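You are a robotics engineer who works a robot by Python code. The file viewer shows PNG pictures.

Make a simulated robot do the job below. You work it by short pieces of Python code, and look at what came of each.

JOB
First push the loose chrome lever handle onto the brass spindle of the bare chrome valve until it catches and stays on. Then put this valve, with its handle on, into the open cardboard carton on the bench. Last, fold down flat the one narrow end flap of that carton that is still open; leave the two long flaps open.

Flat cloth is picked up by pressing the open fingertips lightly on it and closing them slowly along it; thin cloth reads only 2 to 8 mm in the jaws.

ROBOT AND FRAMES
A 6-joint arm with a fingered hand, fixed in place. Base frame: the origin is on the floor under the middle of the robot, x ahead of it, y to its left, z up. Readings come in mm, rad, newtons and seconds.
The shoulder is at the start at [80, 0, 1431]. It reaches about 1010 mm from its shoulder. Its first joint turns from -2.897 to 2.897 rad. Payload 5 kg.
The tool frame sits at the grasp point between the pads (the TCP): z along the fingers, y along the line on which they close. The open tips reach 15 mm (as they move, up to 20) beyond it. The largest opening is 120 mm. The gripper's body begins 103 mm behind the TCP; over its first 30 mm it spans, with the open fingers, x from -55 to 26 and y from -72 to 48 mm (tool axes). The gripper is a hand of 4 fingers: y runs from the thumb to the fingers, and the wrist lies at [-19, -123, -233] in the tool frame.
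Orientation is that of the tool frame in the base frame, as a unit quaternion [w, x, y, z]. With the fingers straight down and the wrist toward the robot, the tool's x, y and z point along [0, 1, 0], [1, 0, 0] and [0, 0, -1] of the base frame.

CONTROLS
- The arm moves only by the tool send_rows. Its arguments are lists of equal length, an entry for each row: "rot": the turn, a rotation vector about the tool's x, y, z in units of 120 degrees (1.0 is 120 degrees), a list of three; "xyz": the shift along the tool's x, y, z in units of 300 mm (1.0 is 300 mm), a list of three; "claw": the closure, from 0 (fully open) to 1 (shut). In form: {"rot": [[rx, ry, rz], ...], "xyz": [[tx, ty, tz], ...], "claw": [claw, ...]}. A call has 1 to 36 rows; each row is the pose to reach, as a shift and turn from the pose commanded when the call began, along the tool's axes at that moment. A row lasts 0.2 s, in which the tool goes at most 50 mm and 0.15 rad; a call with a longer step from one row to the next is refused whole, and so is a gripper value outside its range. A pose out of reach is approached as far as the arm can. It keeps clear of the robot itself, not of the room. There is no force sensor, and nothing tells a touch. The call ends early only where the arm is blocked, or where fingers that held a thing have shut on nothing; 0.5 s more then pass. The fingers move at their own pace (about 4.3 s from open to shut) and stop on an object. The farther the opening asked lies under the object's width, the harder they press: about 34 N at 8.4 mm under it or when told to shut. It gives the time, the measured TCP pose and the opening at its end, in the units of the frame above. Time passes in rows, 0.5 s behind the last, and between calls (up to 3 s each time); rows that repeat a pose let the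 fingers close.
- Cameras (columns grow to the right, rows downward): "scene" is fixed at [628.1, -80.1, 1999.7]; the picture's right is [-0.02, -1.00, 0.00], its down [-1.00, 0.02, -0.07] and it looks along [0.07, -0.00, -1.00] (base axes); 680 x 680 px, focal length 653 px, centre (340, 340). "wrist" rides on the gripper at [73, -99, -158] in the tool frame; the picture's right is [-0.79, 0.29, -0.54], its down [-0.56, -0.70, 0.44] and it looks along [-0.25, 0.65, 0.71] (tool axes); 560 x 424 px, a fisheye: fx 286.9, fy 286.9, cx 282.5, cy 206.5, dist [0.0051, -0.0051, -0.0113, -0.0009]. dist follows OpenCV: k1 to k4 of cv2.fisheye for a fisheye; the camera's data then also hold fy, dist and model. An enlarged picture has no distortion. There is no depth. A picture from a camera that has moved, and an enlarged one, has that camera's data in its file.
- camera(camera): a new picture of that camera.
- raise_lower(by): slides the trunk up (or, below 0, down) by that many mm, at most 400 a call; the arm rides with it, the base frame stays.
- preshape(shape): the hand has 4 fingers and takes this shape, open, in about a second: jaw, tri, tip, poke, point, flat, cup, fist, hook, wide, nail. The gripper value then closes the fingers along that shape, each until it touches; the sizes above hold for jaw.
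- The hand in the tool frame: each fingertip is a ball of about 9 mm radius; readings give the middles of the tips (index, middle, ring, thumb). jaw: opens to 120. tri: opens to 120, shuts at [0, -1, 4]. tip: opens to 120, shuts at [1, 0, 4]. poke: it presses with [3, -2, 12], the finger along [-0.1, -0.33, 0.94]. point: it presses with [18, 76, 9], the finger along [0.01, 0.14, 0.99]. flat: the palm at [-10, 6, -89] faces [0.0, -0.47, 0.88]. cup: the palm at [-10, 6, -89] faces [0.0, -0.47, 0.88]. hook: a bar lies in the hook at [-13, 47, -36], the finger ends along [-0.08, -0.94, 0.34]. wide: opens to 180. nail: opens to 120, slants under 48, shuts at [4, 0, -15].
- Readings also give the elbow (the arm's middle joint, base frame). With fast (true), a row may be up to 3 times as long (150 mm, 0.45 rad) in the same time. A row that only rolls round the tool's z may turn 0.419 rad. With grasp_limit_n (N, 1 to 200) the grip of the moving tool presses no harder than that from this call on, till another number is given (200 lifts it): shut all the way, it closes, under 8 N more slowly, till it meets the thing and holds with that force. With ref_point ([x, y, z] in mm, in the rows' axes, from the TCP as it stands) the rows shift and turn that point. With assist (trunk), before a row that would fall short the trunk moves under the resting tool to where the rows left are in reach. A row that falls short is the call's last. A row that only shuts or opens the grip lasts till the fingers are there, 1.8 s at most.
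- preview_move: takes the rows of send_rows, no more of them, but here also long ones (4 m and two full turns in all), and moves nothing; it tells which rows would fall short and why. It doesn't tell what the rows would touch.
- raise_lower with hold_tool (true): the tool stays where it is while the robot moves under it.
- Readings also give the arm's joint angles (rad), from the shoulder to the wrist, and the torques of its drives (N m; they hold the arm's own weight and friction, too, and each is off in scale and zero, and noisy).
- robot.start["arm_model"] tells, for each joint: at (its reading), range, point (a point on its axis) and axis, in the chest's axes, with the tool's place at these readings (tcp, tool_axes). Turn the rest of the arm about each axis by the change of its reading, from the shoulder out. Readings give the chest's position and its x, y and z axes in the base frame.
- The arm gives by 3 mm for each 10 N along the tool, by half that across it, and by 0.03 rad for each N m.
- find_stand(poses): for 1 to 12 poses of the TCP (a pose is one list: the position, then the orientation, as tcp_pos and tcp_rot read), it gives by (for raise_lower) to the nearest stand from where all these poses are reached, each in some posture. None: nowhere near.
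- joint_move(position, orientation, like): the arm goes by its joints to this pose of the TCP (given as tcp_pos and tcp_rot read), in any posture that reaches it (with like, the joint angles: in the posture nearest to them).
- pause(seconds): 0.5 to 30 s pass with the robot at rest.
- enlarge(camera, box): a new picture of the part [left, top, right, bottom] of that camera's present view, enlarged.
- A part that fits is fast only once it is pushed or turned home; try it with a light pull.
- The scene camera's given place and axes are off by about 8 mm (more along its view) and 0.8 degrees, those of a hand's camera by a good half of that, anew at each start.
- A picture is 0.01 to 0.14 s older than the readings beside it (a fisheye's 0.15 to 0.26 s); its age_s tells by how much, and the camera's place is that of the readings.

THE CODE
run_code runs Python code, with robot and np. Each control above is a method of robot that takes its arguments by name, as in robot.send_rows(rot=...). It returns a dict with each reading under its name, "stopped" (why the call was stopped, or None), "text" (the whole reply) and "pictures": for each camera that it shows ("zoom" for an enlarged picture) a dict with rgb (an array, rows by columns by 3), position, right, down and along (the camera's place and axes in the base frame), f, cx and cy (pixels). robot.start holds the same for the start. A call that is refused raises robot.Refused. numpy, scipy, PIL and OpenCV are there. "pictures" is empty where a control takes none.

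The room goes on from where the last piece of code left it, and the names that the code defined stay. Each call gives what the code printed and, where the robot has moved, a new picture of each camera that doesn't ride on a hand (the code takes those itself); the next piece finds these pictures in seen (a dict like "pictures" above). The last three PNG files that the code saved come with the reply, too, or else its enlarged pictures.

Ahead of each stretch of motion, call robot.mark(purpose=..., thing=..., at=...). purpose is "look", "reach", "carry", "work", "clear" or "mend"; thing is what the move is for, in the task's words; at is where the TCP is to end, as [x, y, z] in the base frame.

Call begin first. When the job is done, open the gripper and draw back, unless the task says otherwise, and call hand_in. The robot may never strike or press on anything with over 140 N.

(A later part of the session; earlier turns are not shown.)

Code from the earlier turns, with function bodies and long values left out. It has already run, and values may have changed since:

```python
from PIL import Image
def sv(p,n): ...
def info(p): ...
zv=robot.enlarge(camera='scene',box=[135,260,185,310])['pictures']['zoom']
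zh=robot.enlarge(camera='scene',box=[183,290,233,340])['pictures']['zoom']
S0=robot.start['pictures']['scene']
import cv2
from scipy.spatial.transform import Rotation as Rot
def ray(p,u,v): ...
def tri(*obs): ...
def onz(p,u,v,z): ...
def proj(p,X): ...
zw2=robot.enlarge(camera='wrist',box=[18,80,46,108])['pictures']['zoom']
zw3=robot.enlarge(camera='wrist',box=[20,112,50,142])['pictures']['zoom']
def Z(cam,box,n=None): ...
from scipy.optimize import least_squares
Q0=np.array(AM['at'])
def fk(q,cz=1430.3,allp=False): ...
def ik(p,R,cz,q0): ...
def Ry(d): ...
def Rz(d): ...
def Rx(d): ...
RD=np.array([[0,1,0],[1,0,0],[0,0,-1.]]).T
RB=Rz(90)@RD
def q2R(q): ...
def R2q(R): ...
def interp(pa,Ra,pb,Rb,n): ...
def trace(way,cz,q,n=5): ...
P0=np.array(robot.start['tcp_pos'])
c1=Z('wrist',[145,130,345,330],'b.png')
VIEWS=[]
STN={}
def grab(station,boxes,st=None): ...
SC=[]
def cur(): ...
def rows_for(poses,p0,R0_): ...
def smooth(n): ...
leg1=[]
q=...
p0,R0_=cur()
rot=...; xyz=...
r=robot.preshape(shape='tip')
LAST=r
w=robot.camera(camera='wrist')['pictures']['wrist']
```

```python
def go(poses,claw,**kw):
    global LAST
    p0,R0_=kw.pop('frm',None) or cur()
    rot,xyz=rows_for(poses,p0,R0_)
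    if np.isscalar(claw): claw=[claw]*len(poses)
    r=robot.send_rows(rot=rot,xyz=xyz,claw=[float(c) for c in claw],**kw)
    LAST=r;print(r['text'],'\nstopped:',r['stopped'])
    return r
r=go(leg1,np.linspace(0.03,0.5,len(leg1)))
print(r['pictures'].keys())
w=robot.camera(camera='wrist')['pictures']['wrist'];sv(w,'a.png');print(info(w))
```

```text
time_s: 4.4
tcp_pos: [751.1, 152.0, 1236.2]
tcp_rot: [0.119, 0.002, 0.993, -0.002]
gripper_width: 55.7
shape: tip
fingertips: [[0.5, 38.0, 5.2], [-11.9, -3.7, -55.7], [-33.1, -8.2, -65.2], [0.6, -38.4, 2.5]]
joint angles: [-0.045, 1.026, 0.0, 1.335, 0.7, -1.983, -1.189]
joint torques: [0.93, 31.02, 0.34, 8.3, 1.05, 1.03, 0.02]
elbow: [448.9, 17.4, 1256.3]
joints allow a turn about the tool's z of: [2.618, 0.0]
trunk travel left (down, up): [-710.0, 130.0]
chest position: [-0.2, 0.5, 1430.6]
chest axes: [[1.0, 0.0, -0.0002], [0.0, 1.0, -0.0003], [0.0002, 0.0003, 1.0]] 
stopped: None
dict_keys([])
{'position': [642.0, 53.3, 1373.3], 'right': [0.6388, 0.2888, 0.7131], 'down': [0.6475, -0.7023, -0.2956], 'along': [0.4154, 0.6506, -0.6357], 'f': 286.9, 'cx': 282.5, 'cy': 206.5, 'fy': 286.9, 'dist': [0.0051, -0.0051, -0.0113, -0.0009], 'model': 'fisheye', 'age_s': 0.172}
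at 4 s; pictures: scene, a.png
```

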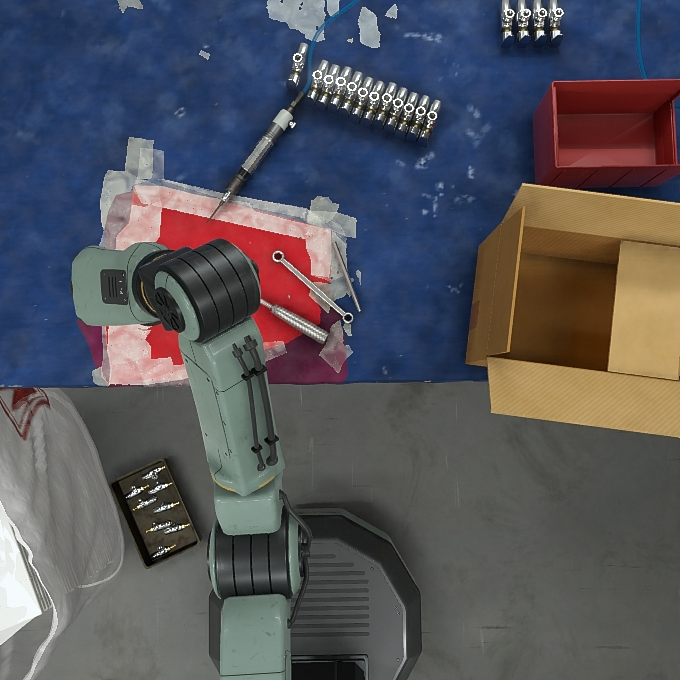

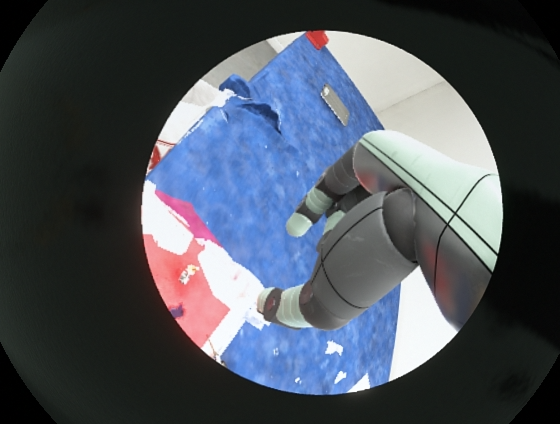

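```python
CAMT=np.array([73,-99,-159.])
def camclear(q,cz):
    p,R,pts=fk(q,cz,True);c=p+R@CAMT
    a=pts[4];b=pts[5];d=(b-a)/np.linalg.norm(b-a)
    return round(float(np.linalg.norm(np.cross(c-b,d))) if (c-b)@d<0 else float(np.linalg.norm(c-b)),1)
qn=np.array(LAST['joint angles']);print('now',camclear(qn,1430),'start',camclear(Q0,1430))
for dz in (-240,-260,-280,-300,-340,-380):
  for t_ in (0,4,8,9):
    q,e=ik(np.array([770,155,1430+dz]),Ry(t_)@RB,1430,qn);print(dz,t_,q,round(e,1),camclear(q,1430))
C1=Z('scene',[440,180,680,420],'a.png')
C2=Z('scene',[455,320,575,440],'b.png')
C3=Z('scene',[465,170,585,290],'c.png')
```

```text
now 31.1 start 84.5
-240 0 [-0.045  1.164  0.     0.873  0.692 -1.912 -1.244] 0.0 37.6
-240 4 [-0.044  1.23   0.     0.723  0.692 -1.901 -1.253] 0.0 38.8
-240 8 [-0.043  1.322  0.     0.51   0.685 -1.862 -1.287] 0.0 42.9
-240 9 [-0.043  1.359  0.     0.428  0.681 -1.84  -1.306] 0.0 45.4
-260 0 [-0.045  1.138  0.     0.869  0.686 -1.889 -1.264] 0.0 40.0
-260 4 [-0.044  1.205  0.     0.717  0.686 -1.877 -1.274] 0.0 41.3
-260 8 [-0.043  1.3    0.     0.499  0.679 -1.836 -1.309] 0.0 45.8
-260 9 [-0.043  1.339  0.     0.412  0.675 -1.812 -1.329] 0.0 48.5
-280 0 [-0.045  1.114  0.     0.86   0.679 -1.864 -1.286] 0.0 42.8
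-280 4 [-0.044  1.182  0.     0.706  0.679 -1.851 -1.296] 0.0 44.1
-280 8 [-0.043  1.283  0.     0.477  0.673 -1.806 -1.334] 0.0 49.2
-280 9 [-0.043  1.327  0.     0.379  0.669 -1.777 -1.357] 0.0 52.6
-300 0 [-0.045  1.092  0.     0.846  0.673 -1.836 -1.309] 0.0 45.8
-300 4 [-0.044  1.163  0.     0.688  0.673 -1.822 -1.32 ] 0.0 47.4
-300 8 [-0.043  1.273  0.     0.442  0.667 -1.77  -1.363] 0.0 53.4
-300 9 [-0.043  1.331  0.     0.313  0.661 -1.728 -1.396] 0.0 58.4
-340 0 [-0.045  1.056  0.     0.803  0.661 -1.774 -1.359] 0.0 53.0
-340 4 [-0.044  1.136  0.     0.629  0.661 -1.754 -1.375] 0.0 55.3
-340 8 [-0.043  1.308  0.     0.248  0.653 -1.645 -1.461] 0.0 68.0
-340 9 [-0.043  1.326  0.     0.208  0.653 -1.635 -1.465] 2.9 69.1
-380 0 [-0.045  1.032  0.     0.735  0.652 -1.701 -1.416] 0.0 61.5
-380 4 [-0.044  1.129  0.     0.527  0.652 -1.668 -1.442] 0.0 65.4
-380 8 [-0.043  1.274  0.     0.208  0.651 -1.575 -1.508] 5.1 75.7
-380 9 [-0.043  1.274  0.     0.208  0.651 -1.582 -1.498] 8.2 74.8
at 4 s; pictures: a.png, b.png, c.png
```

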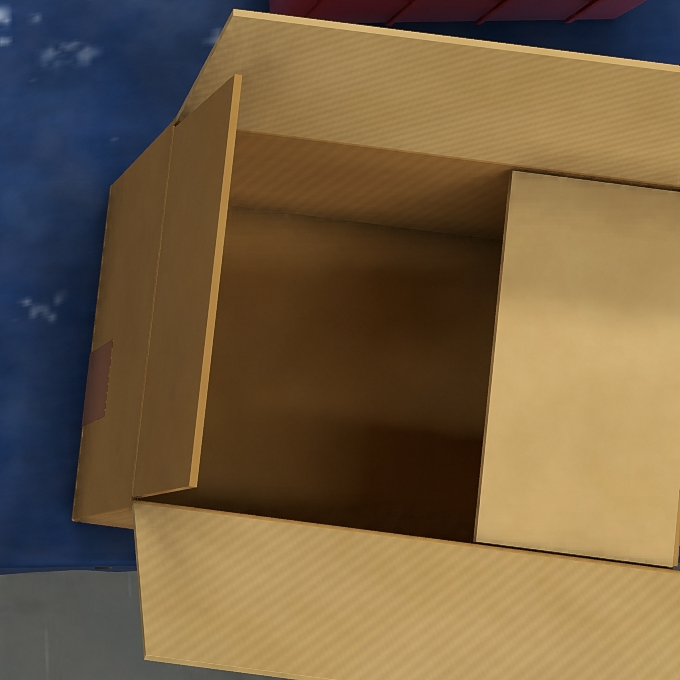

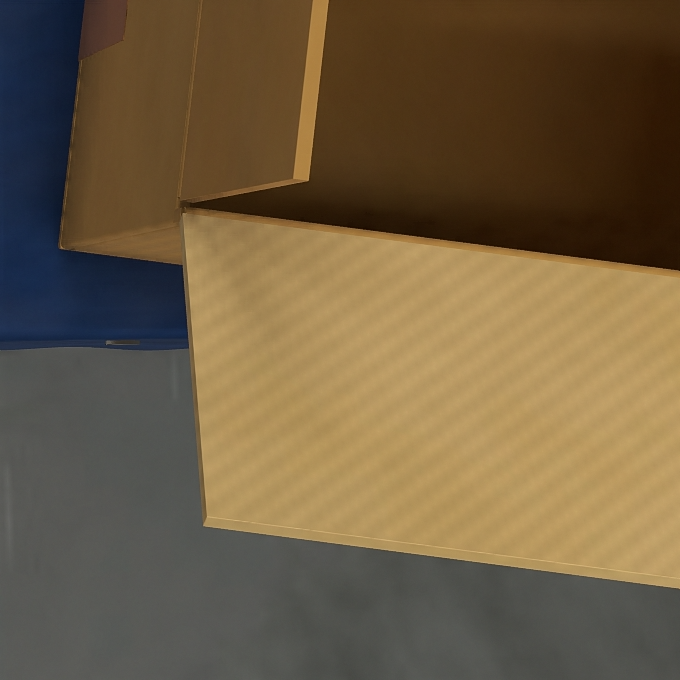

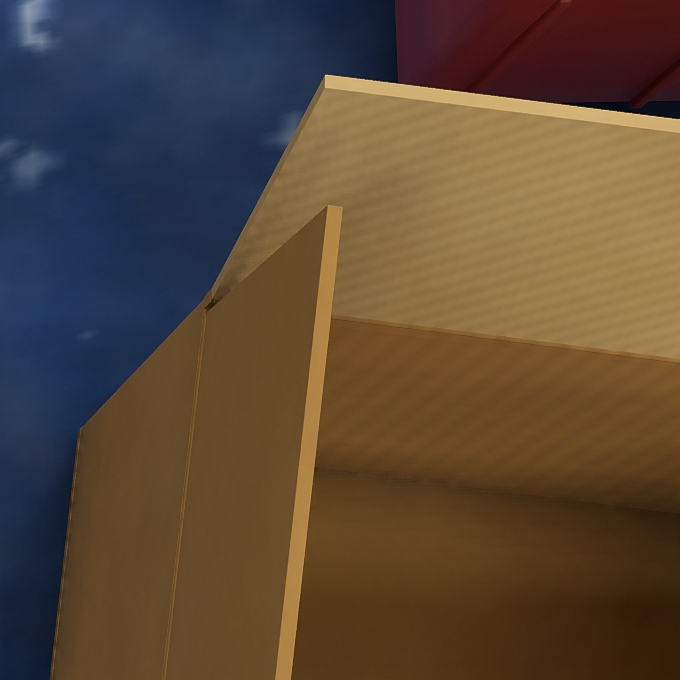

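```python
grab(1,[[145,200,265,320],[165,270,285,390],[290,310,370,390]],LAST)
def path(pa,Ra,pb,Rb,n):
    pa=np.array(pa,float);pb=np.array(pb,float)
    rv=Rot.from_matrix(Ra.T@Rb).as_rotvec()
    return [(pa+(pb-pa)*s,Ra@Rot.from_rotvec(rv*s).as_matrix()) for s in smooth(n)]
CMD=leg1[-1]
def moveto(p,R,n,claw,**kw):
    global CMD
    ps=path(CMD[0],CMD[1],p,R,n)
    r=go(ps,claw,frm=CMD,**kw);CMD=ps[-1];return r
r=moveto([765,155,1110],Ry(5)@RB,6,0.5)
w=robot.camera(camera='wrist')['pictures']['wrist'];sv(w,'a.png');print(info(w))
print(Rot.from_matrix(cur()[1]@CMD[1].T).as_rotvec(degrees=True))
```

```text
time_s: 6.1
tcp_pos: [765.8, 155.1, 1112.2]
tcp_rot: [-0.046, -0.002, 0.999, 0.002]
gripper_width: 59.0
shape: tip
fingertips: [[0.2, 38.9, 5.1], [-11.9, -3.7, -55.7], [-33.1, -8.2, -65.2], [0.5, -39.9, 3.5]]
joint angles: [-0.044, 1.154, 0.0, 0.651, 0.674, -1.805, -1.339]
joint torques: [0.02, 32.99, 0.48, 9.45, 1.23, 0.01, -0.01]
elbow: [467.3, 20.4, 1303.0]
joints allow a turn about the tool's z of: [3.142, 0.0]
trunk travel left (down, up): [-710.0, 130.0]
chest position: [-0.2, 0.0, 1430.6]
chest axes: [[1.0, 0.0, -0.0002], [0.0, 1.0, 0.0], [0.0002, 0.0, 1.0]] 
stopped: None
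{'position': [708.5, 55.2, 1274.9], 'right': [0.8357, 0.2888, 0.4672], 'down': [0.5182, -0.6961, -0.4968], 'along': [0.1817, 0.6572, -0.7315], 'f': 286.9, 'cx': 282.5, 'cy': 206.5, 'fy': 286.9, 'dist': [0.0051, -0.0051, -0.0113, -0.0009], 'model': 'fisheye', 'age_s': 0.17}
[0.239 0.273 0.219]
at 6 s; pictures: scene, a.png
```

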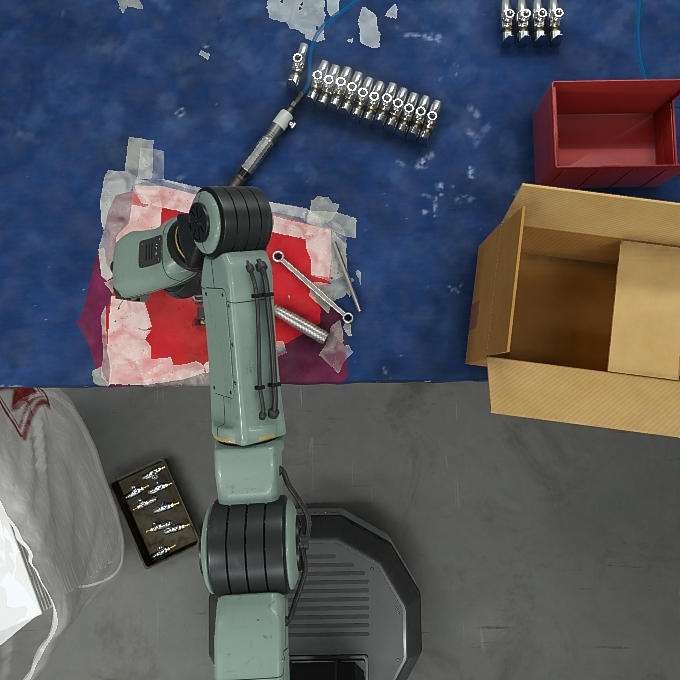

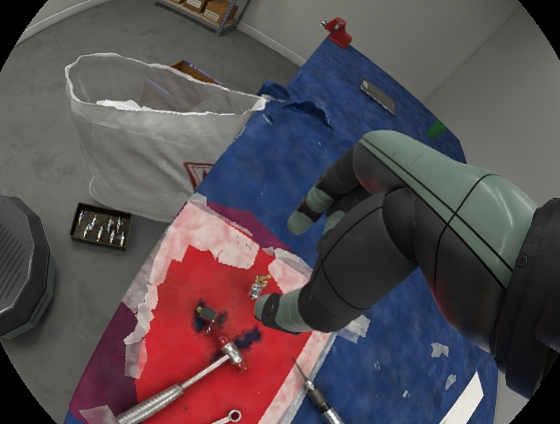

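```python
grab(2,[[140,190,270,320],[110,280,250,420],[220,290,350,420],[400,320,500,420]],LAST)
H2=Z('wrist',[182,292,232,342],'a.png');V2=Z('wrist',[235,260,285,310],'b.png')
r=robot.raise_lower(by=-185);LAST=r;print(r['text'])
CMD=(CMD[0]+np.array([0,0,-185]),CMD[1])
w=robot.camera(camera='wrist')['pictures']['wrist'];sv(w,'c.png');print(info(w))
```

```text
time_s: 8.8
tcp_pos: [765.5, 156.6, 928.2]
tcp_rot: [-0.045, -0.001, 0.999, 0.002]
gripper_width: 59.0
shape: tip
fingertips: [[0.2, 38.9, 5.1], [-11.9, -3.7, -55.7], [-33.1, -8.2, -65.2], [0.5, -39.9, 3.5]]
joint angles: [-0.044, 1.154, 0.0, 0.654, 0.674, -1.805, -1.337]
joint torques: [0.52, 33.68, 0.67, 9.77, 1.35, 0.13, -0.04]
elbow: [468.1, 17.2, 1111.4]
trunk travel left (down, up): [-525.0, 315.0]
chest position: [0.4, -1.2, 1245.1]
chest axes: [[1.0, 0.0, 0.0001], [0.0, 1.0, 0.0], [-0.0001, 0.0, 1.0]]
{'position': [707.6, 56.7, 1091.5], 'right': [0.8339, 0.2879, 0.4709], 'down': [0.5196, -0.6973, -0.4937], 'along': [0.1863, 0.6564, -0.7311], 'f': 286.9, 'cx': 282.5, 'cy': 206.5, 'fy': 286.9, 'dist': [0.0051, -0.0051, -0.0113, -0.0009], 'model': 'fisheye', 'age_s': 0.157}
at 9 s; pictures: scene, a.png, b.png, c.png
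```

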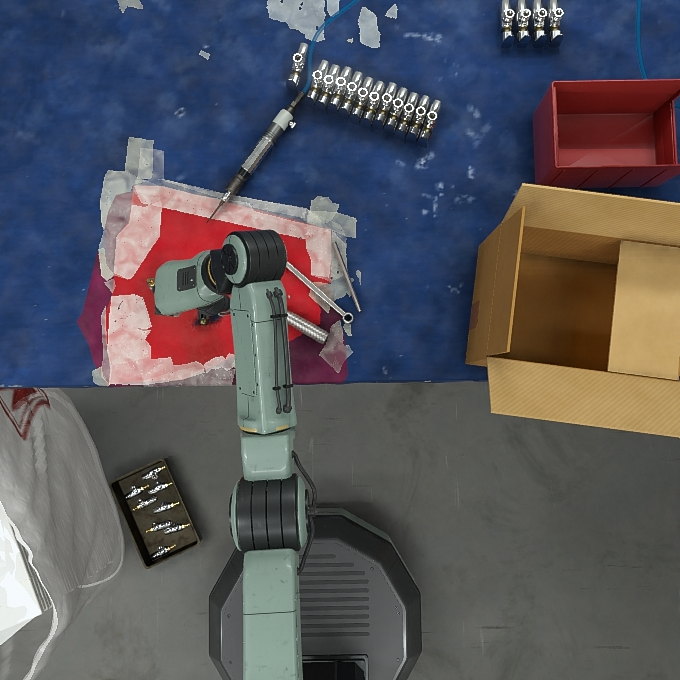

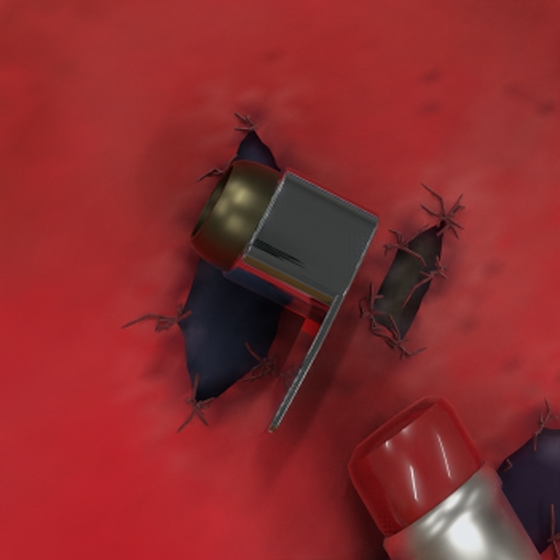

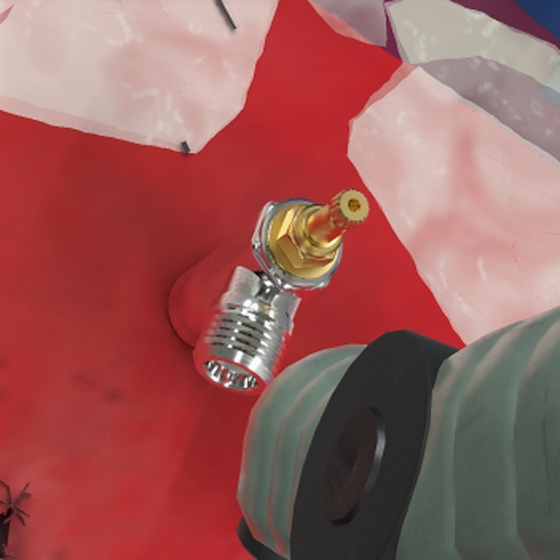

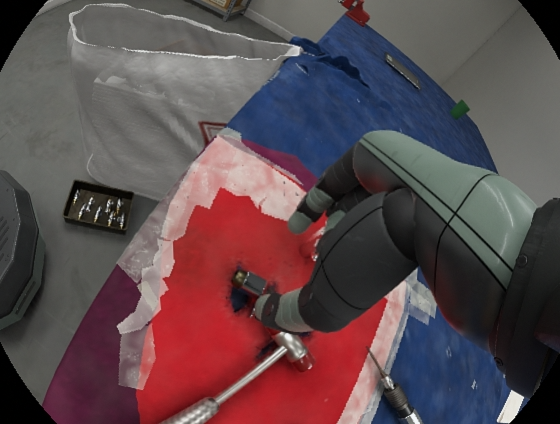

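```python
grab(3,[[150,120,310,280],[90,250,260,420],[200,290,330,420],[320,270,470,420]],LAST)
H3=Z('wrist',[215,250,285,320],'a.png')
F3=Z('wrist',[220,190,360,330],'b.png')
def camR(p): 
    M=np.array([p['right'],p['down'],p['along']],float).T
    U,_,Vt=np.linalg.svd(M);return U@Vt
for k,s in STN.items():
    R=q2R(s['st']['tcp_rot']);p=np.array(s['st']['tcp_pos'])
    print(k,R.T@(s['full']['position']-p),Rot.from_matrix(R.T@camR(s['full'])).as_rotvec(degrees=True))
XR=(620,1300);YR=(-300,400);RES=0.5
gx=np.arange(XR[1],XR[0],-RES);gy=np.arange(YR[1],YR[0],-RES)
GX,GY=np.meshgrid(gx,gy,indexing='ij')
def ortho(p,z):
    d=np.stack([GX-p['position'][0],GY-p['position'][1],np.full_like(GX,z-p['position'][2])],-1)
    c=d@np.array([p['right'],p['down'],p['along']]).T
    u=(p['cx']+p['f']*c[...,0]/c[...,2]-0.5).astype('float32');v=(p['cy']+p['f']*c[...,1]/c[...,2]-0.5).astype('float32')
    h,w_=p['rgb'].shape[:2]
    m=(c[...,2]>0)&(u>1)&(v>1)&(u<w_-2)&(v<h-2)
    return cv2.remap(np.asarray(p['rgb']).astype('uint8'),u,v,cv2.INTER_LINEAR),m
def mosaic(ps,z):
    out=np.zeros(GX.shape+(3,),'uint8');M=np.zeros(GX.shape,bool)
    for p in ps:
        im,m=ortho(p,z);n=m&~M;out[n]=im[n];M|=m
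    return out,M
ms=[mosaic(SC,835)[0]]+[mosaic([v[2] for v in VIEWS if v[1]==k],835)[0] for k in range(4)]
ms.append(np.zeros_like(ms[0]))
Image.fromarray(np.vstack([np.hstack(ms[:3]),np.hstack(ms[3:])])).resize((1500,971)).save('c.png')
```

```text
0 [  72.3    -98.048 -159.978] [-34.897  48.    140.659]
1 [  73.269  -99.663 -158.555] [-34.861  48.184 140.402]
2 [  72.425  -99.    -157.125] [-34.742  48.174 140.625]
3 [  72.564  -99.127 -157.822] [-34.904  48.058 140.534]
at 9 s; pictures: a.png, b.png, c.png
```

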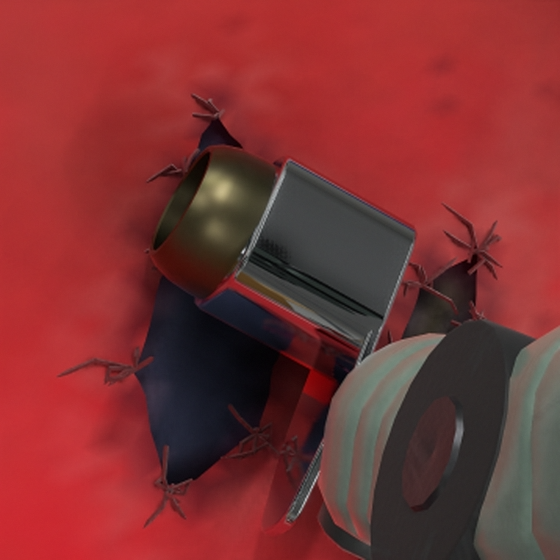

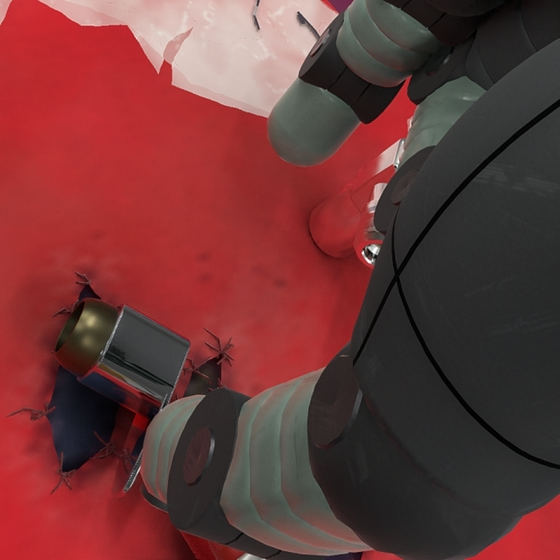

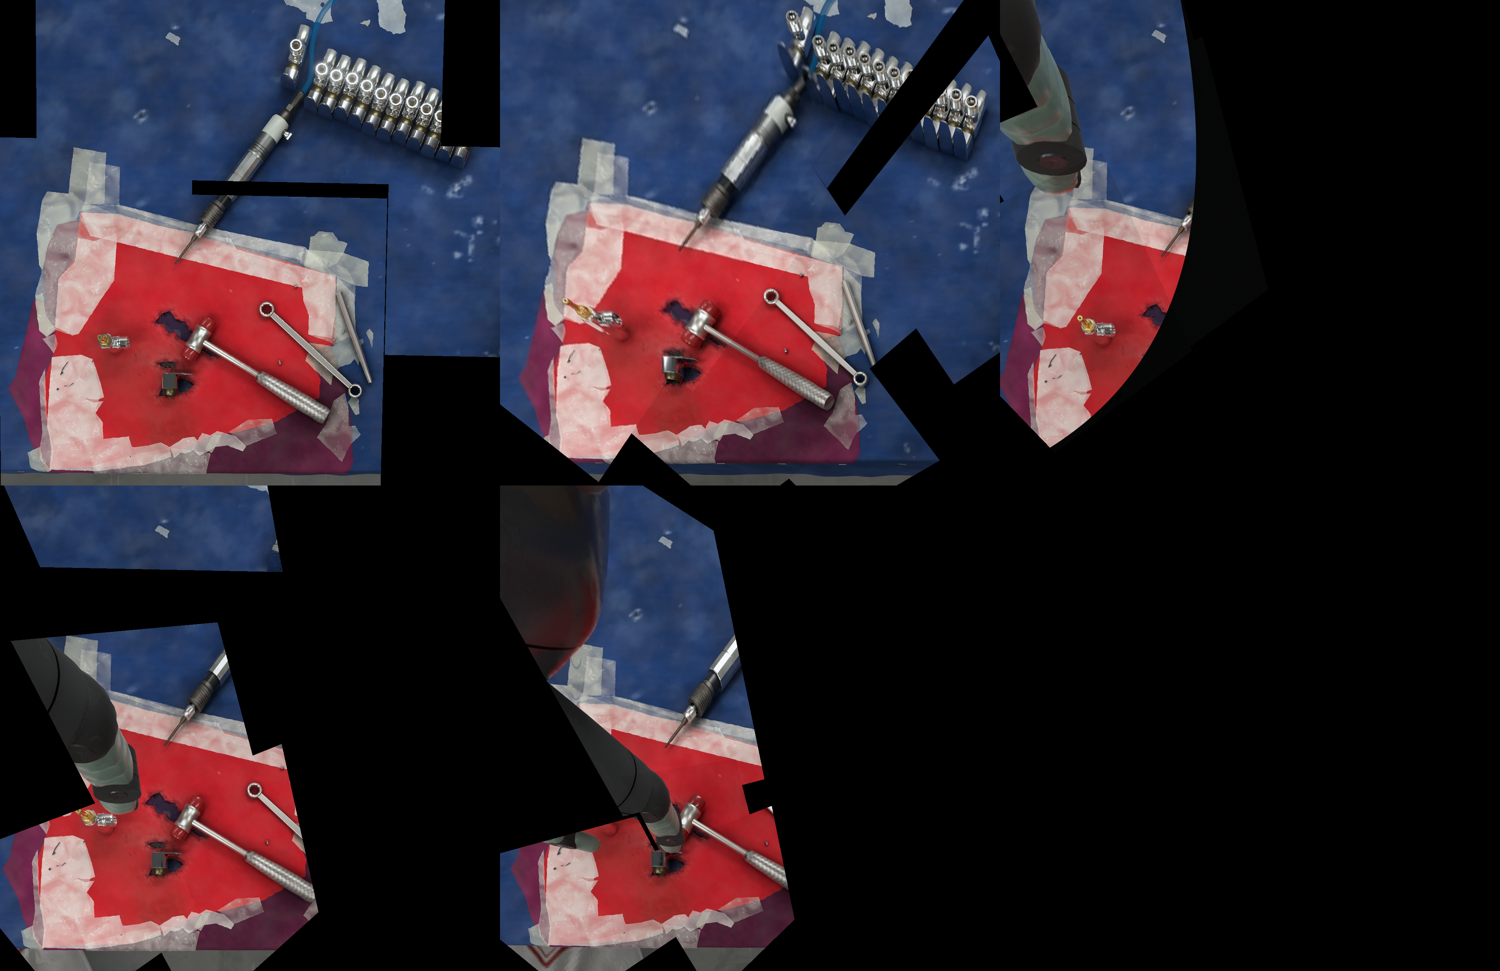

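```python
def hp(im):
    g=im.astype('float32');g=np.log(g+12)
    return cv2.GaussianBlur(g,(0,0),1.0)-cv2.GaussianBlur(g,(0,0),8)
ZO=835
SM,SMm=mosaic(SC,ZO);SH=hp(SM)
gg=cv2.cvtColor(SM,cv2.COLOR_RGB2GRAY)
mask=cv2.erode(SMm.astype('uint8'),np.ones((61,61),'uint8'));mask[int((XR[1]-660)/RES):]=0
FE=cv2.goodFeaturesToTrack(gg,1200,0.002,14,mask=mask,blockSize=7)[:,0].astype(int)
def g2w(c,r_): return np.array([XR[1]-r_*RES,YR[1]-c*RES,ZO])
def match(ps,S=70,h=20,thr=0.85):
    im,m=mosaic(ps,ZO);H=hp(im);me=cv2.erode(m.astype('uint8'),np.ones((2*h+9,2*h+9),'uint8'));out=[]
    for i,(c,r_) in enumerate(FE):
        if r_-h<0 or c-h<0: continue
        r0,c0=max(0,r_-h-S),max(0,c-h-S)
        win=H[r0:r_+h+S+1,c0:c+h+S+1];t=SH[r_-h:r_+h+1,c-h:c+h+1]
        if t.shape[:2]!=(2*h+1,2*h+1) or not m[r0:r_+h+S+1,c0:c+h+S+1].any(): continue
        s=cv2.matchTemplate(win,t,cv2.TM_CCOEFF_NORMED);_,mx,_,(x,y)=cv2.minMaxLoc(s)
        if mx<thr or x in(0,s.shape[1]-1) or y in(0,s.shape[0]-1): continue
        dx=0.5*(s[y,x-1]-s[y,x+1])/(s[y,x-1]-2*s[y,x]+s[y,x+1]);dy=0.5*(s[y-1,x]-s[y+1,x])/(s[y-1,x]-2*s[y,x]+s[y+1,x])
        if not me[r0+y+h,c0+x+h]: continue
        out.append((i,g2w(c0+x+h+dx,r0+y+h+dy)))
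    if len(out)>8:
        a=np.array([g2w(*FE[i])[:2] for i,_ in out]);b=np.array([x[:2] for _,x in out])
        Hh,inl=cv2.findHomography(a,b,cv2.RANSAC,0.6)
        res=np.linalg.norm(cv2.perspectiveTransform(a[None],Hh)[0]-b,axis=1)
        print(len(out),inl.sum(),np.median(res[inl[:,0]>0]))
        out=[o for o,k in zip(out,inl[:,0]) if k]
    return out
MT={k:match([v[2] for v in VIEWS if v[1]==k]) for k in STN}
def solve(sp=0.7,sr=0.12):
    ks=list(MT)
    Rs0=camR(S0);ps0=S0['position']
    D={}
    for k in ks:
        f=STN[k]['full'];Rw=camR(f)
        A=np.array([g2w(*FE[i]) for i,_ in MT[k]]);B=np.array([x for _,x in MT[k]])
        D[k]=((A-ps0)@Rs0,(B-f['position'])@Rw,Rw,f['position'])
    def unpack(x):
        o={'scene':(ps0+x[0:3],Rs0@Rot.from_rotvec(np.radians(x[3:6])).as_matrix())}
        for j,k in enumerate(ks):
            e=x[13+6*j:19+6*j];Rw,pw=D[k][2:]
            o[k]=(pw+Rw@x[6:9]+e[:3],Rot.from_rotvec(np.radians(e[3:])).as_matrix()@Rw@Rot.from_rotvec(np.radians(x[9:12])).as_matrix())
        return o
    def hit(c,d,z):
        d=d@c[1].T;return (c[0]+d*((z-c[0][2])/d[:,2])[:,None])[:,:2]
    def f(x):
        o=unpack(x);z=ZO+x[12];r=[x[0:3]/np.array([6,6,10]),x[3:6]/0.6,x[6:9]/3.5,x[9:12]/0.35]
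        for j,k in enumerate(ks):
            e=x[13+6*j:19+6*j]
            r+=[e[:3]/sp,e[3:]/sr,((hit(o['scene'],D[k][0],z)-hit(o[k],D[k][1],z))/0.5).ravel()]
        return np.concatenate(r)
    s=least_squares(f,np.zeros(13+6*len(ks)));x=s.x
    sd=np.sqrt(np.diag(np.linalg.inv(s.jac.T@s.jac)))
    print('scene',x[:6],sd[:6]);print('wrist',x[6:12],sd[6:12]);print('z',ZO+x[12],sd[12])
    o=unpack(x)
    for j,k in enumerate(ks): print(k,x[13+6*j:19+6*j],np.std(hit(o['scene'],D[k][0],ZO+x[12])-hit(o[k],D[k][1],ZO+x[12])).round(3))
    return x,o
XB,CAL=solve()
def fix(p,k=None):
    q=dict(p)
    if k in CAL: c,R=CAL[k]
    else:
        Rw=camR(p);c=p['position']+Rw@XB[6:9];R=Rw@Rot.from_rotvec(np.radians(XB[9:12])).as_matrix()
    q['position']=c;q['right'],q['down'],q['along']=R.T
    return q
print('spindle',tri((fix(zv,'scene'),181,278),(fix(zw2,0),215,159),(fix(V2,2),354,206)))
print('outlet',tri((fix(zv,'scene'),487,326),(fix(zw2,0),373,342),(fix(V2,2),231,374)))
print('lever tip',tri((fix(zh,'scene'),523,239),(fix(H2,2),273,429),(fix(H3,3),289,522)))
p,R=cur()
for t in LAST['fingertips']: print(proj(F3,p+R@np.array(t)),proj(fix(F3,3),p+R@np.array(t)))
print(info(F3))
```

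```text
741 329 0.30446564520996117
323 223 0.20832845741401812
407 202 0.21876694282533332
330 163 0.27875807653671386
scene [10.472  3.02  10.346 -0.081  0.194  0.006] [2.085 1.932 3.505 0.108 0.088 0.242]
wrist [ -6.071   4.839 -13.327  -0.378   0.29   -0.227] [1.621 1.551 1.799 0.142 0.123 0.179]
z 820.3369061203757 2.703896817788291
0 [-0.483  0.039 -0.486  0.086 -0.428  0.18 ] 0.247
1 [-0.491 -1.752 -1.515  0.012  0.211 -0.104] 0.232
2 [ 0.08   1.322  1.098 -0.172 -0.174 -0.101] 0.24
3 [ 0.751  0.35   0.853 -0.272 -0.179  0.043] 0.249
spindle (array([826.6, 243.8, 899.9]), [0.5, 0.5, 0.3])
outlet (array([826.1, 215.2, 862. ]), [0.4, 0.3, 0.2])
lever tip (array([786. , 130.6, 835.1]), [0.3, 0.3, 0.1])
[288.205 137.399] [302.747 101.687]
[508.886 235.281] [512.448 183.268]
[658.682 315.12 ] [648.823 256.042]
[165.186 492.474] [192.111 421.771]
{'position': [707.6, 56.7, 1091.5], 'right': [0.8339, 0.2879, 0.4709], 'down': [0.5196, -0.6973, -0.4937], 'along': [0.1863, 0.6564, -0.7311], 'f': 1052.6, 'cx': 248.7, 'cy': 62.7, 'age_s': 0.157}
at 9 s; pictures: none, as the robot has not moved
```

```python
FI=Z('wrist',[275,190,335,250],'a.png');FT=Z('wrist',[245,275,315,345],'b.png')
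print(info(FI),info(FT))
```

```text
{'position': [707.6, 56.7, 1091.5], 'right': [0.8339, 0.2879, 0.4709], 'down': [0.5196, -0.6973, -0.4937], 'along': [0.1863, 0.6564, -0.7311], 'f': 2089.1, 'cx': 112.3, 'cy': 179.3, 'age_s': 0.157} {'position': [707.6, 56.7, 1091.5], 'right': [0.8339, 0.2879, 0.4709], 'down': [0.5196, -0.6973, -0.4937], 'along': [0.1863, 0.6564, -0.7311], 'f': 1974.3, 'cx': 298.8, 'cy': -480.6, 'age_s': 0.157}
at 9 s; pictures: a.png, b.png
```

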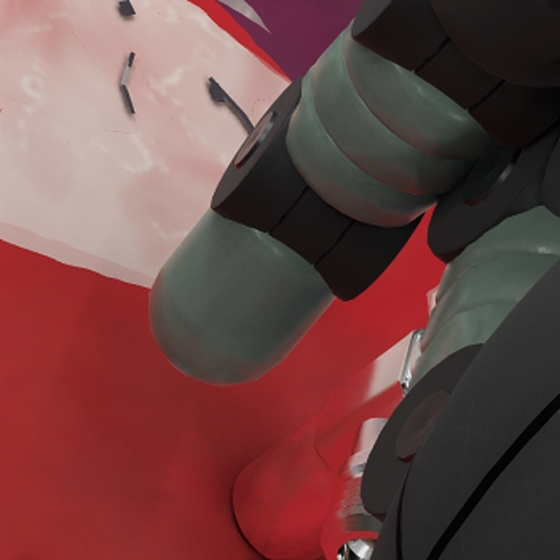

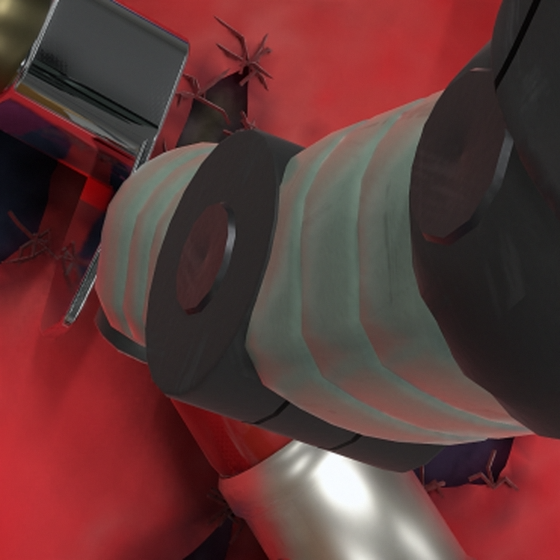

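```python
def match(ps,S=70,h=16,thr=0.88):
    im,m=mosaic(ps,ZO);H=hp(im);me=cv2.erode(m.astype('uint8'),np.ones((2*h+9,2*h+9),'uint8'));out=[]
    for i,(c,r_) in enumerate(FE):
        if r_-h<0 or c-h<0: continue
        r0,c0=max(0,r_-h-S),max(0,c-h-S)
        win=H[r0:r_+h+S+1,c0:c+h+S+1];t=SH[r_-h:r_+h+1,c-h:c+h+1]
        if t.shape[:2]!=(2*h+1,2*h+1) or not m[r0:r_+h+S+1,c0:c+h+S+1].any(): continue
        g=t.sum(2);a,b=np.gradient(g);ev=np.linalg.eigvalsh([[np.sum(a*a),np.sum(a*b)],[np.sum(a*b),np.sum(b*b)]])
        if ev[0]/ev[1]<0.15: continue
        s=cv2.matchTemplate(win,t,cv2.TM_CCOEFF_NORMED);_,mx,_,(x,y)=cv2.minMaxLoc(s)
        if mx<thr or x in(0,s.shape[1]-1) or y in(0,s.shape[0]-1): continue
        if not me[r0+y+h,c0+x+h]: continue
        gr=np.array([s[y,x+1]-s[y,x-1],s[y+1,x]-s[y-1,x]])/2;hxy=(s[y+1,x+1]+s[y-1,x-1]-s[y+1,x-1]-s[y-1,x+1])/4
        dx,dy=-np.linalg.solve([[s[y,x-1]-2*s[y,x]+s[y,x+1],hxy],[hxy,s[y-1,x]-2*s[y,x]+s[y+1,x]]],gr)
        if max(abs(dx),abs(dy))>1: continue
        out.append((i,g2w(c0+x+h+dx,r0+y+h+dy)))
    a=np.array([g2w(*FE[i])[:2] for i,_ in out]);b=np.array([x[:2] for _,x in out])
    Hh,inl=cv2.findHomography(a,b,cv2.RANSAC,2.0);print(len(out),inl.sum())
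    return [o for o,k in zip(out,inl[:,0]) if k]
MT={k:match([v[2] for v in VIEWS if v[1]==k]) for k in STN}
CT=np.array([72.7,-99.0,-158.3]);RT=Rot.from_rotvec([-34.85,48.10,140.55],degrees=True).as_matrix()
def cdir(p,u,v):
    d=np.array([(u-p['cx'])/p['f'],(v-p['cy'])/p['f'],1]);return d/np.linalg.norm(d)
TIPS=[(cdir(FI,222,312),np.array([0.2,38.9,5.1])),(cdir(FT,205,252),np.array([0.5,-39.9,3.5]))]
def rv(d): return Rot.from_rotvec(np.radians(d)).as_matrix()
def solve(sp=0.7,sr=0.15,stip=1.0,so=0.25):
    ks=list(MT);Rs0=camR(S0);ps0=S0['position']
    ids=sorted({i for k in ks for i,_ in MT[k]});im={i:j for j,i in enumerate(ids)}
    DS=(np.array([g2w(*FE[i]) for i in ids])-ps0)@Rs0;DS/=np.linalg.norm(DS,axis=1)[:,None]
    D={'scene':(np.arange(len(ids)),DS)}
    for k in ks:
        f=STN[k]['full'];Rw=camR(f);B=(np.array([x for _,x in MT[k]])-f['position'])@Rw
        D[k]=(np.array([im[i] for i,_ in MT[k]]),B/np.linalg.norm(B,axis=1)[:,None],Rw,f['position'])
    def unpack(x):
        o={'scene':(ps0+x[0:3],Rs0@rv(x[3:6]))}
        for j,k in enumerate(ks):
            e=x[13+6*j:19+6*j];Rw,pw=D[k][2:]
            o[k]=(pw+Rw@x[6:9]+e[:3],rv(e[3:])@Rw@rv(x[9:12]))
        return o
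    def pts(x):
        o=unpack(x);n=len(ids);A=np.zeros((n,3,3));b=np.zeros((n,3));wz=(so/1.0)**2
        A[:,2,2]=wz;b[:,2]=wz*(ZO+x[12]);Ms={}
        for k in D:
            d=D[k][1]@o[k][1].T;M=np.eye(3)-d[:,:,None]*d[:,None,:];Ms[k]=M
            A[D[k][0]]+=M;b[D[k][0]]+=M@o[k][0]
        X=np.linalg.solve(A,b[...,None])[...,0]
        return X,{k:np.einsum('nij,nj->ni',Ms[k],X[D[k][0]]-o[k][0]) for k in D}
    def rob(r): return np.sign(r)*np.sqrt(np.log1p(r*r))
    def f(x):
        X,rs=pts(x);r=[x[0:3]/np.array([6,6,16]),x[3:6]/0.6,x[6:9]/np.array([3.5,3.5,9]),x[9:12]/0.35,rob((X[:,2]-ZO-x[12])/1.0)]
        for j,k in enumerate(ks):
            e=x[13+6*j:19+6*j];r+=[e[:3]/sp,e[3:]/sr]
        r+=[rob(v.ravel()/so) for v in rs.values()]
        c=CT+RT@x[6:9];R=RT@rv(x[9:12])
        r+=[np.cross(t-c,R@d)/stip for d,t in TIPS]
        return np.concatenate(r)
    x0=np.zeros(13+6*len(ks));x0[:len(XB)]=XB
    s=least_squares(f,x0);x=s.x
    sd=np.sqrt(np.diag(np.linalg.inv(s.jac.T@s.jac)))
    print('scene',x[:6],sd[:6]);print('wrist',x[6:12],sd[6:12]);print('z',ZO+x[12],sd[12],'tips',s.fun[-3*len(TIPS):]*stip)
    X,rs=pts(x)
    for j,k in enumerate(ks): print(k,x[13+6*j:19+6*j],np.median(np.linalg.norm(rs[k],axis=1)).round(3))
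    return x,unpack(x),X
for stip in (100,1.0):
    XB,CAL,XP=solve(stip=stip)
    print('spindle',tri((fix(zv,'scene'),181,278),(fix(zw2,0),215,159),(fix(V2,2),354,206)))
    print('lever tip',tri((fix(zh,'scene'),523,239),(fix(H2,2),273,429),(fix(H3,3),289,522)))
    m=np.hypot(XP[:,0]-780,XP[:,1]-160)<80;print('z near handle',np.median(XP[m,2]),np.std(XP[m,2]),m.sum(),'far',np.median(XP[XP[:,0]>1050,2]))
```

```text
355 292
167 165
208 194
153 126
scene [ 1.869  3.469  9.595  0.333  0.113 -0.328] [2.043 1.708 3.688 0.106 0.075 0.251]
wrist [ -5.278   1.365 -15.747  -0.169   0.234  -0.541] [1.686 1.463 1.987 0.152 0.133 0.186]
z 826.4551152202549 2.7553882829615297 tips [ 0.548 -0.314  0.532  0.429 -1.157  0.692]
0 [-0.093  0.028 -0.278  0.157 -0.385  0.141] 0.117
1 [ 0.197 -0.019 -0.529 -0.172  0.135 -0.066] 0.095
2 [-1.246  0.271 -0.06  -0.079 -0.297 -0.107] 0.086
3 [ 1.116 -0.326  0.848 -0.154 -0.099  0.044] 0.11
spindle (array([823.4, 244.6, 906. ]), [0.4, 0.3, 0.4])
lever tip (array([784. , 132.1, 840.2]), [0.3, 0.3, 0.0])
z near handle 826.8868366741104 0.5685793596643985 37 far 825.9567276906687
scene [ 1.87   3.971  8.814  0.326  0.107 -0.431] [2.029 1.442 1.968 0.103 0.074 0.142]
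wrist [ -5.606   0.89  -15.406  -0.108   0.189  -0.606] [0.685 0.719 1.44  0.096 0.097 0.124]
z 826.6211240688748 2.2599472910364202 tips [ 0.238  0.265 -0.121 -0.016 -0.579  0.237]
0 [-0.199  0.007 -0.357  0.151 -0.375  0.145] 0.116
1 [ 0.224 -0.049 -0.493 -0.159  0.13  -0.063] 0.096
2 [-1.198  0.291 -0.11  -0.091 -0.301 -0.103] 0.087
3 [ 1.147 -0.303  0.943 -0.165 -0.104  0.048] 0.111
spindle (array([822.5, 245.2, 906.1]), [0.4, 0.3, 0.4])
lever tip (array([783.4, 132.7, 840.3]), [0.3, 0.3, 0.0])
z near handle 827.0533847105734 0.5664202397608149 38 far 826.1215535582417
at 9 s; pictures: none, as the robot has not moved
```

```python
zhf,zw3f,H2f,H3f=fix(zh,'scene'),fix(zw3,0),fix(H2,2),fix(H3,3)
sock=tri((zhf,282,471),(zw3f,181,321),(H2f,212,203),(H3f,180,199));print('socket',sock)
hb=tri((zhf,279,396),(H3f,242,230),(H2f,256,221));print('hub bottom',hb)
ht=tri((zhf,279,231),(H3f,373,301),(H2f,347,268));print('hub top',ht)
zc=hb[0][2]
for uv in ((194,300),(365,300),(194,396),(365,396),(194,232),(523,236),(218,468),(345,468)): print(uv,onz(zhf,*uv,zc))
zvf,zw2f,V2f=fix(zv,'scene'),fix(zw2,0),fix(V2,2)
print('flange',tri((zvf,239,311),(zw2f,251,239),(V2f,301,241)))
print('outlet',tri((zvf,487,326),(zw2f,373,342),(V2f,231,374)))
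print('spindle d',onz(zvf,154,278,906),onz(zvf,210,278,906))
print('base',[onz(zvf,*uv,827) for uv in ((350,448),(421,400),(300,432))],[onz(zw2f,*uv,827) for uv in ((337,408),(371,390),(290,390))])
C1f,C2f,C3f,c1f=fix(C1,'scene'),fix(C2,'scene'),fix(C3,'scene'),fix(c1,0)
print('near-left top corner',tri((C2f,181,205),(c1f,132,336)))
print('near flap corner',tri((C2f,204,524),(c1f,46,431)))
print('end flap near tip',tri((C2f,301,180),(c1f,204,274)))
print('end flap far tip',tri((C3f,335,206),(c1f,379,71)))
print('far flap corner',tri((C3f,325,82),(c1f,392,43)))
print('closed flap far corner',tri((C1f,513,171),(c1f,477,297)))
print('bottom corners',onz(C2f,60,248,826),onz(C3f,80,429,826))
S0f=fix(S0,'scene')
print('edge',onz(S0f,100,386,826),onz(S0f,400,382,826))
print('hammer',onz(S0f,217,295,838),onz(S0f,233,265,838),onz(S0f,328,338,835))
def circ(c,ax,r,n=48):
    ax=np.array(ax,float);ax/=np.linalg.norm(ax);u=np.cross(ax,[0.1,0.9,0.3]);u/=np.linalg.norm(u);v=np.cross(ax,u)
    return [np.array(c)+r*(np.cos(a)*u+np.sin(a)*v) for a in np.linspace(0,2*np.pi,n)]
def draw(p,curves,col=(0,255,0)):
    im=np.ascontiguousarray(p['rgb']).astype('uint8').copy()
    for c in curves:
        cv2.polylines(im,[np.round((np.array([proj(p,x) for x in c])-0.5)*16).astype('int32')],False,col,1,cv2.LINE_AA,4)
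    return im
ax=ht[0]-sock[0]
cs=[circ(sock[0],ax,8.3),circ(hb[0],ax,11),circ(ht[0],ax,11)]
Image.fromarray(np.hstack([cv2.resize(draw(p,cs),(560,560)) for p in (zhf,zw3f,H3f)])).save('a.png')
```

```text
socket (array([752.8, 164.1, 839.7]), [0.3, 0.2, 0.2, 0.3])
hub bottom (array([762.8, 165.2, 837.7]), [0.5, 0.3, 0.2])
hub top (array([784.2, 165.5, 837.3]), [1.0, 0.4, 0.9])
(194, 300) [776.2 176.5 837.7]
(365, 300) [775.9 153.8 837.7]
(194, 396) [763.4 176.4 837.7]
(365, 396) [763.1 153.8 837.7]
(194, 232) [785.2 176.5 837.7]
(523, 236) [784.2 132.9 837.7]
(218, 468) [753.7 173.2 837.7]
(345, 468) [753.5 156.4 837.7]
flange (array([822.5, 245.3, 880.4]), [0.5, 0.4, 0.4])
outlet (array([822.4, 216.8, 868.2]), [0.4, 0.1, 0.2])
spindle d [822.9 248.7 906. ] [822.8 241.7 906. ]
base [array([813.4, 245.5, 827. ]), array([819.8, 236. , 827. ]), array([815.6, 252.2, 827. ])] [array([819. , 237.4, 827. ]), array([831. , 239.8, 827. ]), array([815.6, 247.3, 827. ])]
near-left top corner (array([ 681.9, -307.1,  997.3]), [0.1, 0.1])
near flap corner (array([ 597.1, -294.7, 1064.8]), [0.4, 0.4])
end flap near tip (array([ 682.2, -312.8, 1101.6]), [0.1, 0.1])
end flap far tip (array([ 888.2, -342. , 1101.5]), [0.4, 0.4])
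far flap corner (array([ 919.1, -340.1, 1103.9]), [0.2, 0.2])
closed flap far corner (array([ 861.2, -524.5,  998.3]), [1.1, 1.1])
bottom corners [ 677.4 -307.1  826. ] [ 894. -338.  826.]
edge [645.5 353.7 826. ] [ 645.9 -187.6  826. ]
hammer [806.7 140.9 838. ] [861.2 112.1 838. ] [726.5 -58.6 835. ]
at 9 s; pictures: a.png
```

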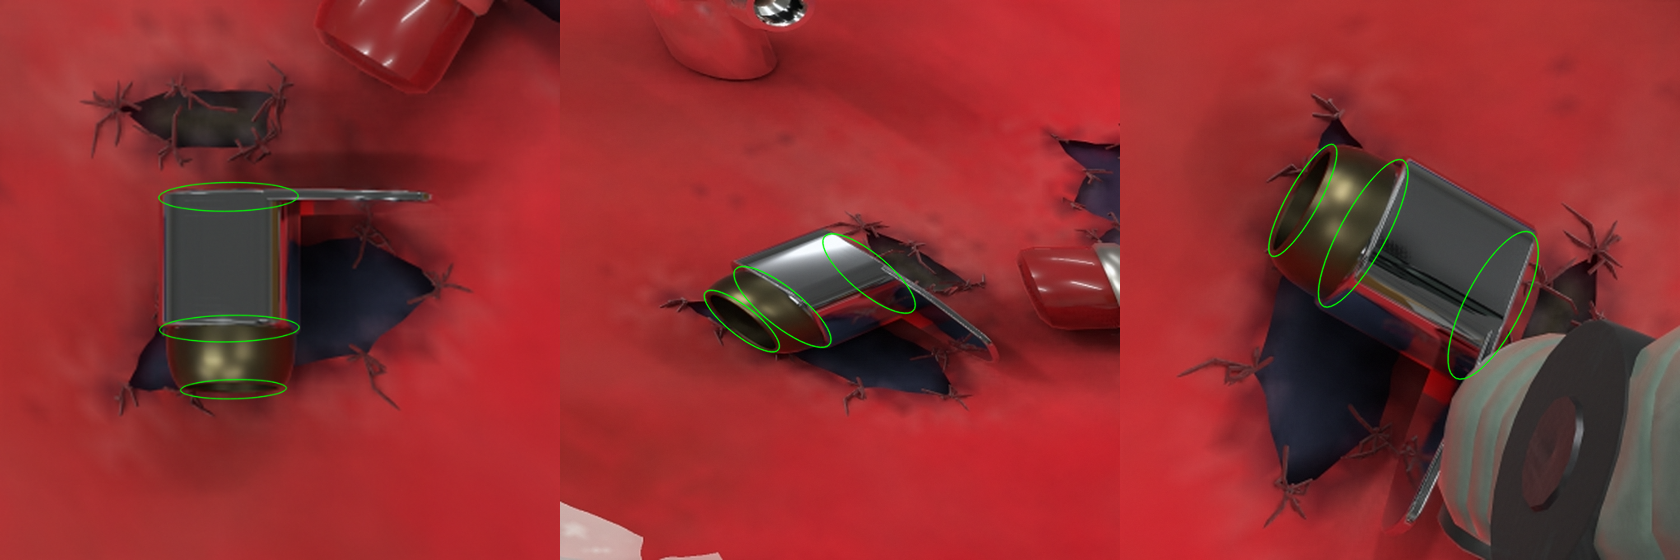

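```python
def tcp_of(k):
    c,R=CAL[k];Rt=R@(RT@rv(XB[9:12])).T
    return c-Rt@(CT+RT@XB[6:9]),Rt
for k in STN:
    p,R=tcp_of(k);print(k,p,p-np.array(STN[k]['st']['tcp_pos']),Rot.from_matrix(R@q2R(STN[k]['st']['tcp_rot']).T).as_rotvec(degrees=True))
print([onz(zhf,*uv,847) for uv in ((194,233),(194,393),(347,393))])
p3,R3=tcp_of(3);print('err vs cmd',p3-CMD[0],Rot.from_matrix(R3@CMD[1].T).as_rotvec(degrees=True))
RGR=Ry(8)@RB
tgt=np.array([769.0,163.5,925])
ps=path(CMD[0],CMD[1],tgt,RGR,3);rot,xyz=rows_for(ps,*CMD)
pv=robot.preview_move(rot=rot,xyz=xyz,claw=[0.6]*3)['text'];print(pv)
if pv.startswith('every'):
    robot.mark(purpose='reach',thing='loose chrome lever handle',at=[770,164,844])
    moveto(tgt,RGR,3,[0.54,0.58,0.62])
    r=robot.raise_lower(by=-78);LAST=r;print(r['text'])
    CMD=(CMD[0]+np.array([0,0,-78]),CMD[1])
    w=robot.camera(camera='wrist')['pictures']['wrist'];sv(w,'a.png')
    F4=Z('wrist',[230,190,350,310],'b.png')
```

```text
0 [ 619.518 -360.185 1241.944] [1.718 0.115 1.744] [ 0.141 -0.309  0.039]
1 [ 750.383  151.111 1235.4  ] [-0.717 -0.889 -0.8  ] [-0.12   0.086  0.07 ]
2 [ 765.602  155.04  1110.982] [-0.198 -0.06  -1.218] [-0.069 -0.188 -0.133]
3 [767.105 155.678 928.47 ] [ 1.605 -0.922  0.27 ] [-0.183 -0.154  0.046]
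[array([783.9, 174.5, 847. ]), array([762.7, 174.4, 847. ]), array([762.4, 154.3, 847. ])]
err vs cmd [2.105 0.678 3.47 ] [0.051 0.005 0.15 ]
every row is in reach
fingertips at the last pose, as now bent (base frame): [[769.0, 202.0, 922.0], [790.0, 159.0, 981.0], [812.0, 155.0, 987.0], [770.0, 123.0, 924.0]]
time_s: 9.8
tcp_pos: [769.8, 163.5, 927.4]
tcp_rot: [-0.071, 0.0, 0.997, -0.001]
gripper_width: 41.6
shape: tip
fingertips: [[1.2, 26.5, 3.7], [-10.5, -4.4, -57.2], [-32.8, -7.7, -66.3], [0.6, -27.8, 3.9]]
joint angles: [-0.054, 1.281, 0.0, 0.37, 0.658, -1.716, -1.395]
joint torques: [0.54, 34.73, 0.47, 9.55, 1.37, -0.16, 0.06]
elbow: [481.3, 22.8, 1166.5]
joints allow a turn about the tool's z of: [2.967, 0.0]
trunk travel left (down, up): [-525.0, 315.0]
chest position: [0.6, -1.2, 1245.0]
chest axes: [[1.0, 0.0, -0.0001], [0.0, 1.0, 0.0], [0.0001, 0.0, 1.0]] 
stopped: None
time_s: 11.2
tcp_pos: [769.4, 163.1, 850.4]
tcp_rot: [-0.07, 0.0, 0.998, -0.001]
gripper_width: 45.9
shape: tip
fingertips: [[0.0, 32.3, 4.9], [-10.5, -3.9, -56.4], [-33.2, -9.9, -65.3], [0.0, -33.0, 4.0]]
joint angles: [-0.054, 1.279, 0.0, 0.379, 0.658, -1.719, -1.391]
joint torques: [1.0, 35.32, 0.66, 9.97, 1.35, -0.08, -0.05]
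elbow: [480.5, 22.7, 1085.3]
trunk travel left (down, up): [-447.0, 393.0]
chest position: [-0.9, -1.3, 1167.7]
chest axes: [[1.0, 0.0, 0.0002], [0.0, 1.0, 0.0], [-0.0002, 0.0, 1.0]]
at 11 s; pictures: scene, a.png, b.png
```

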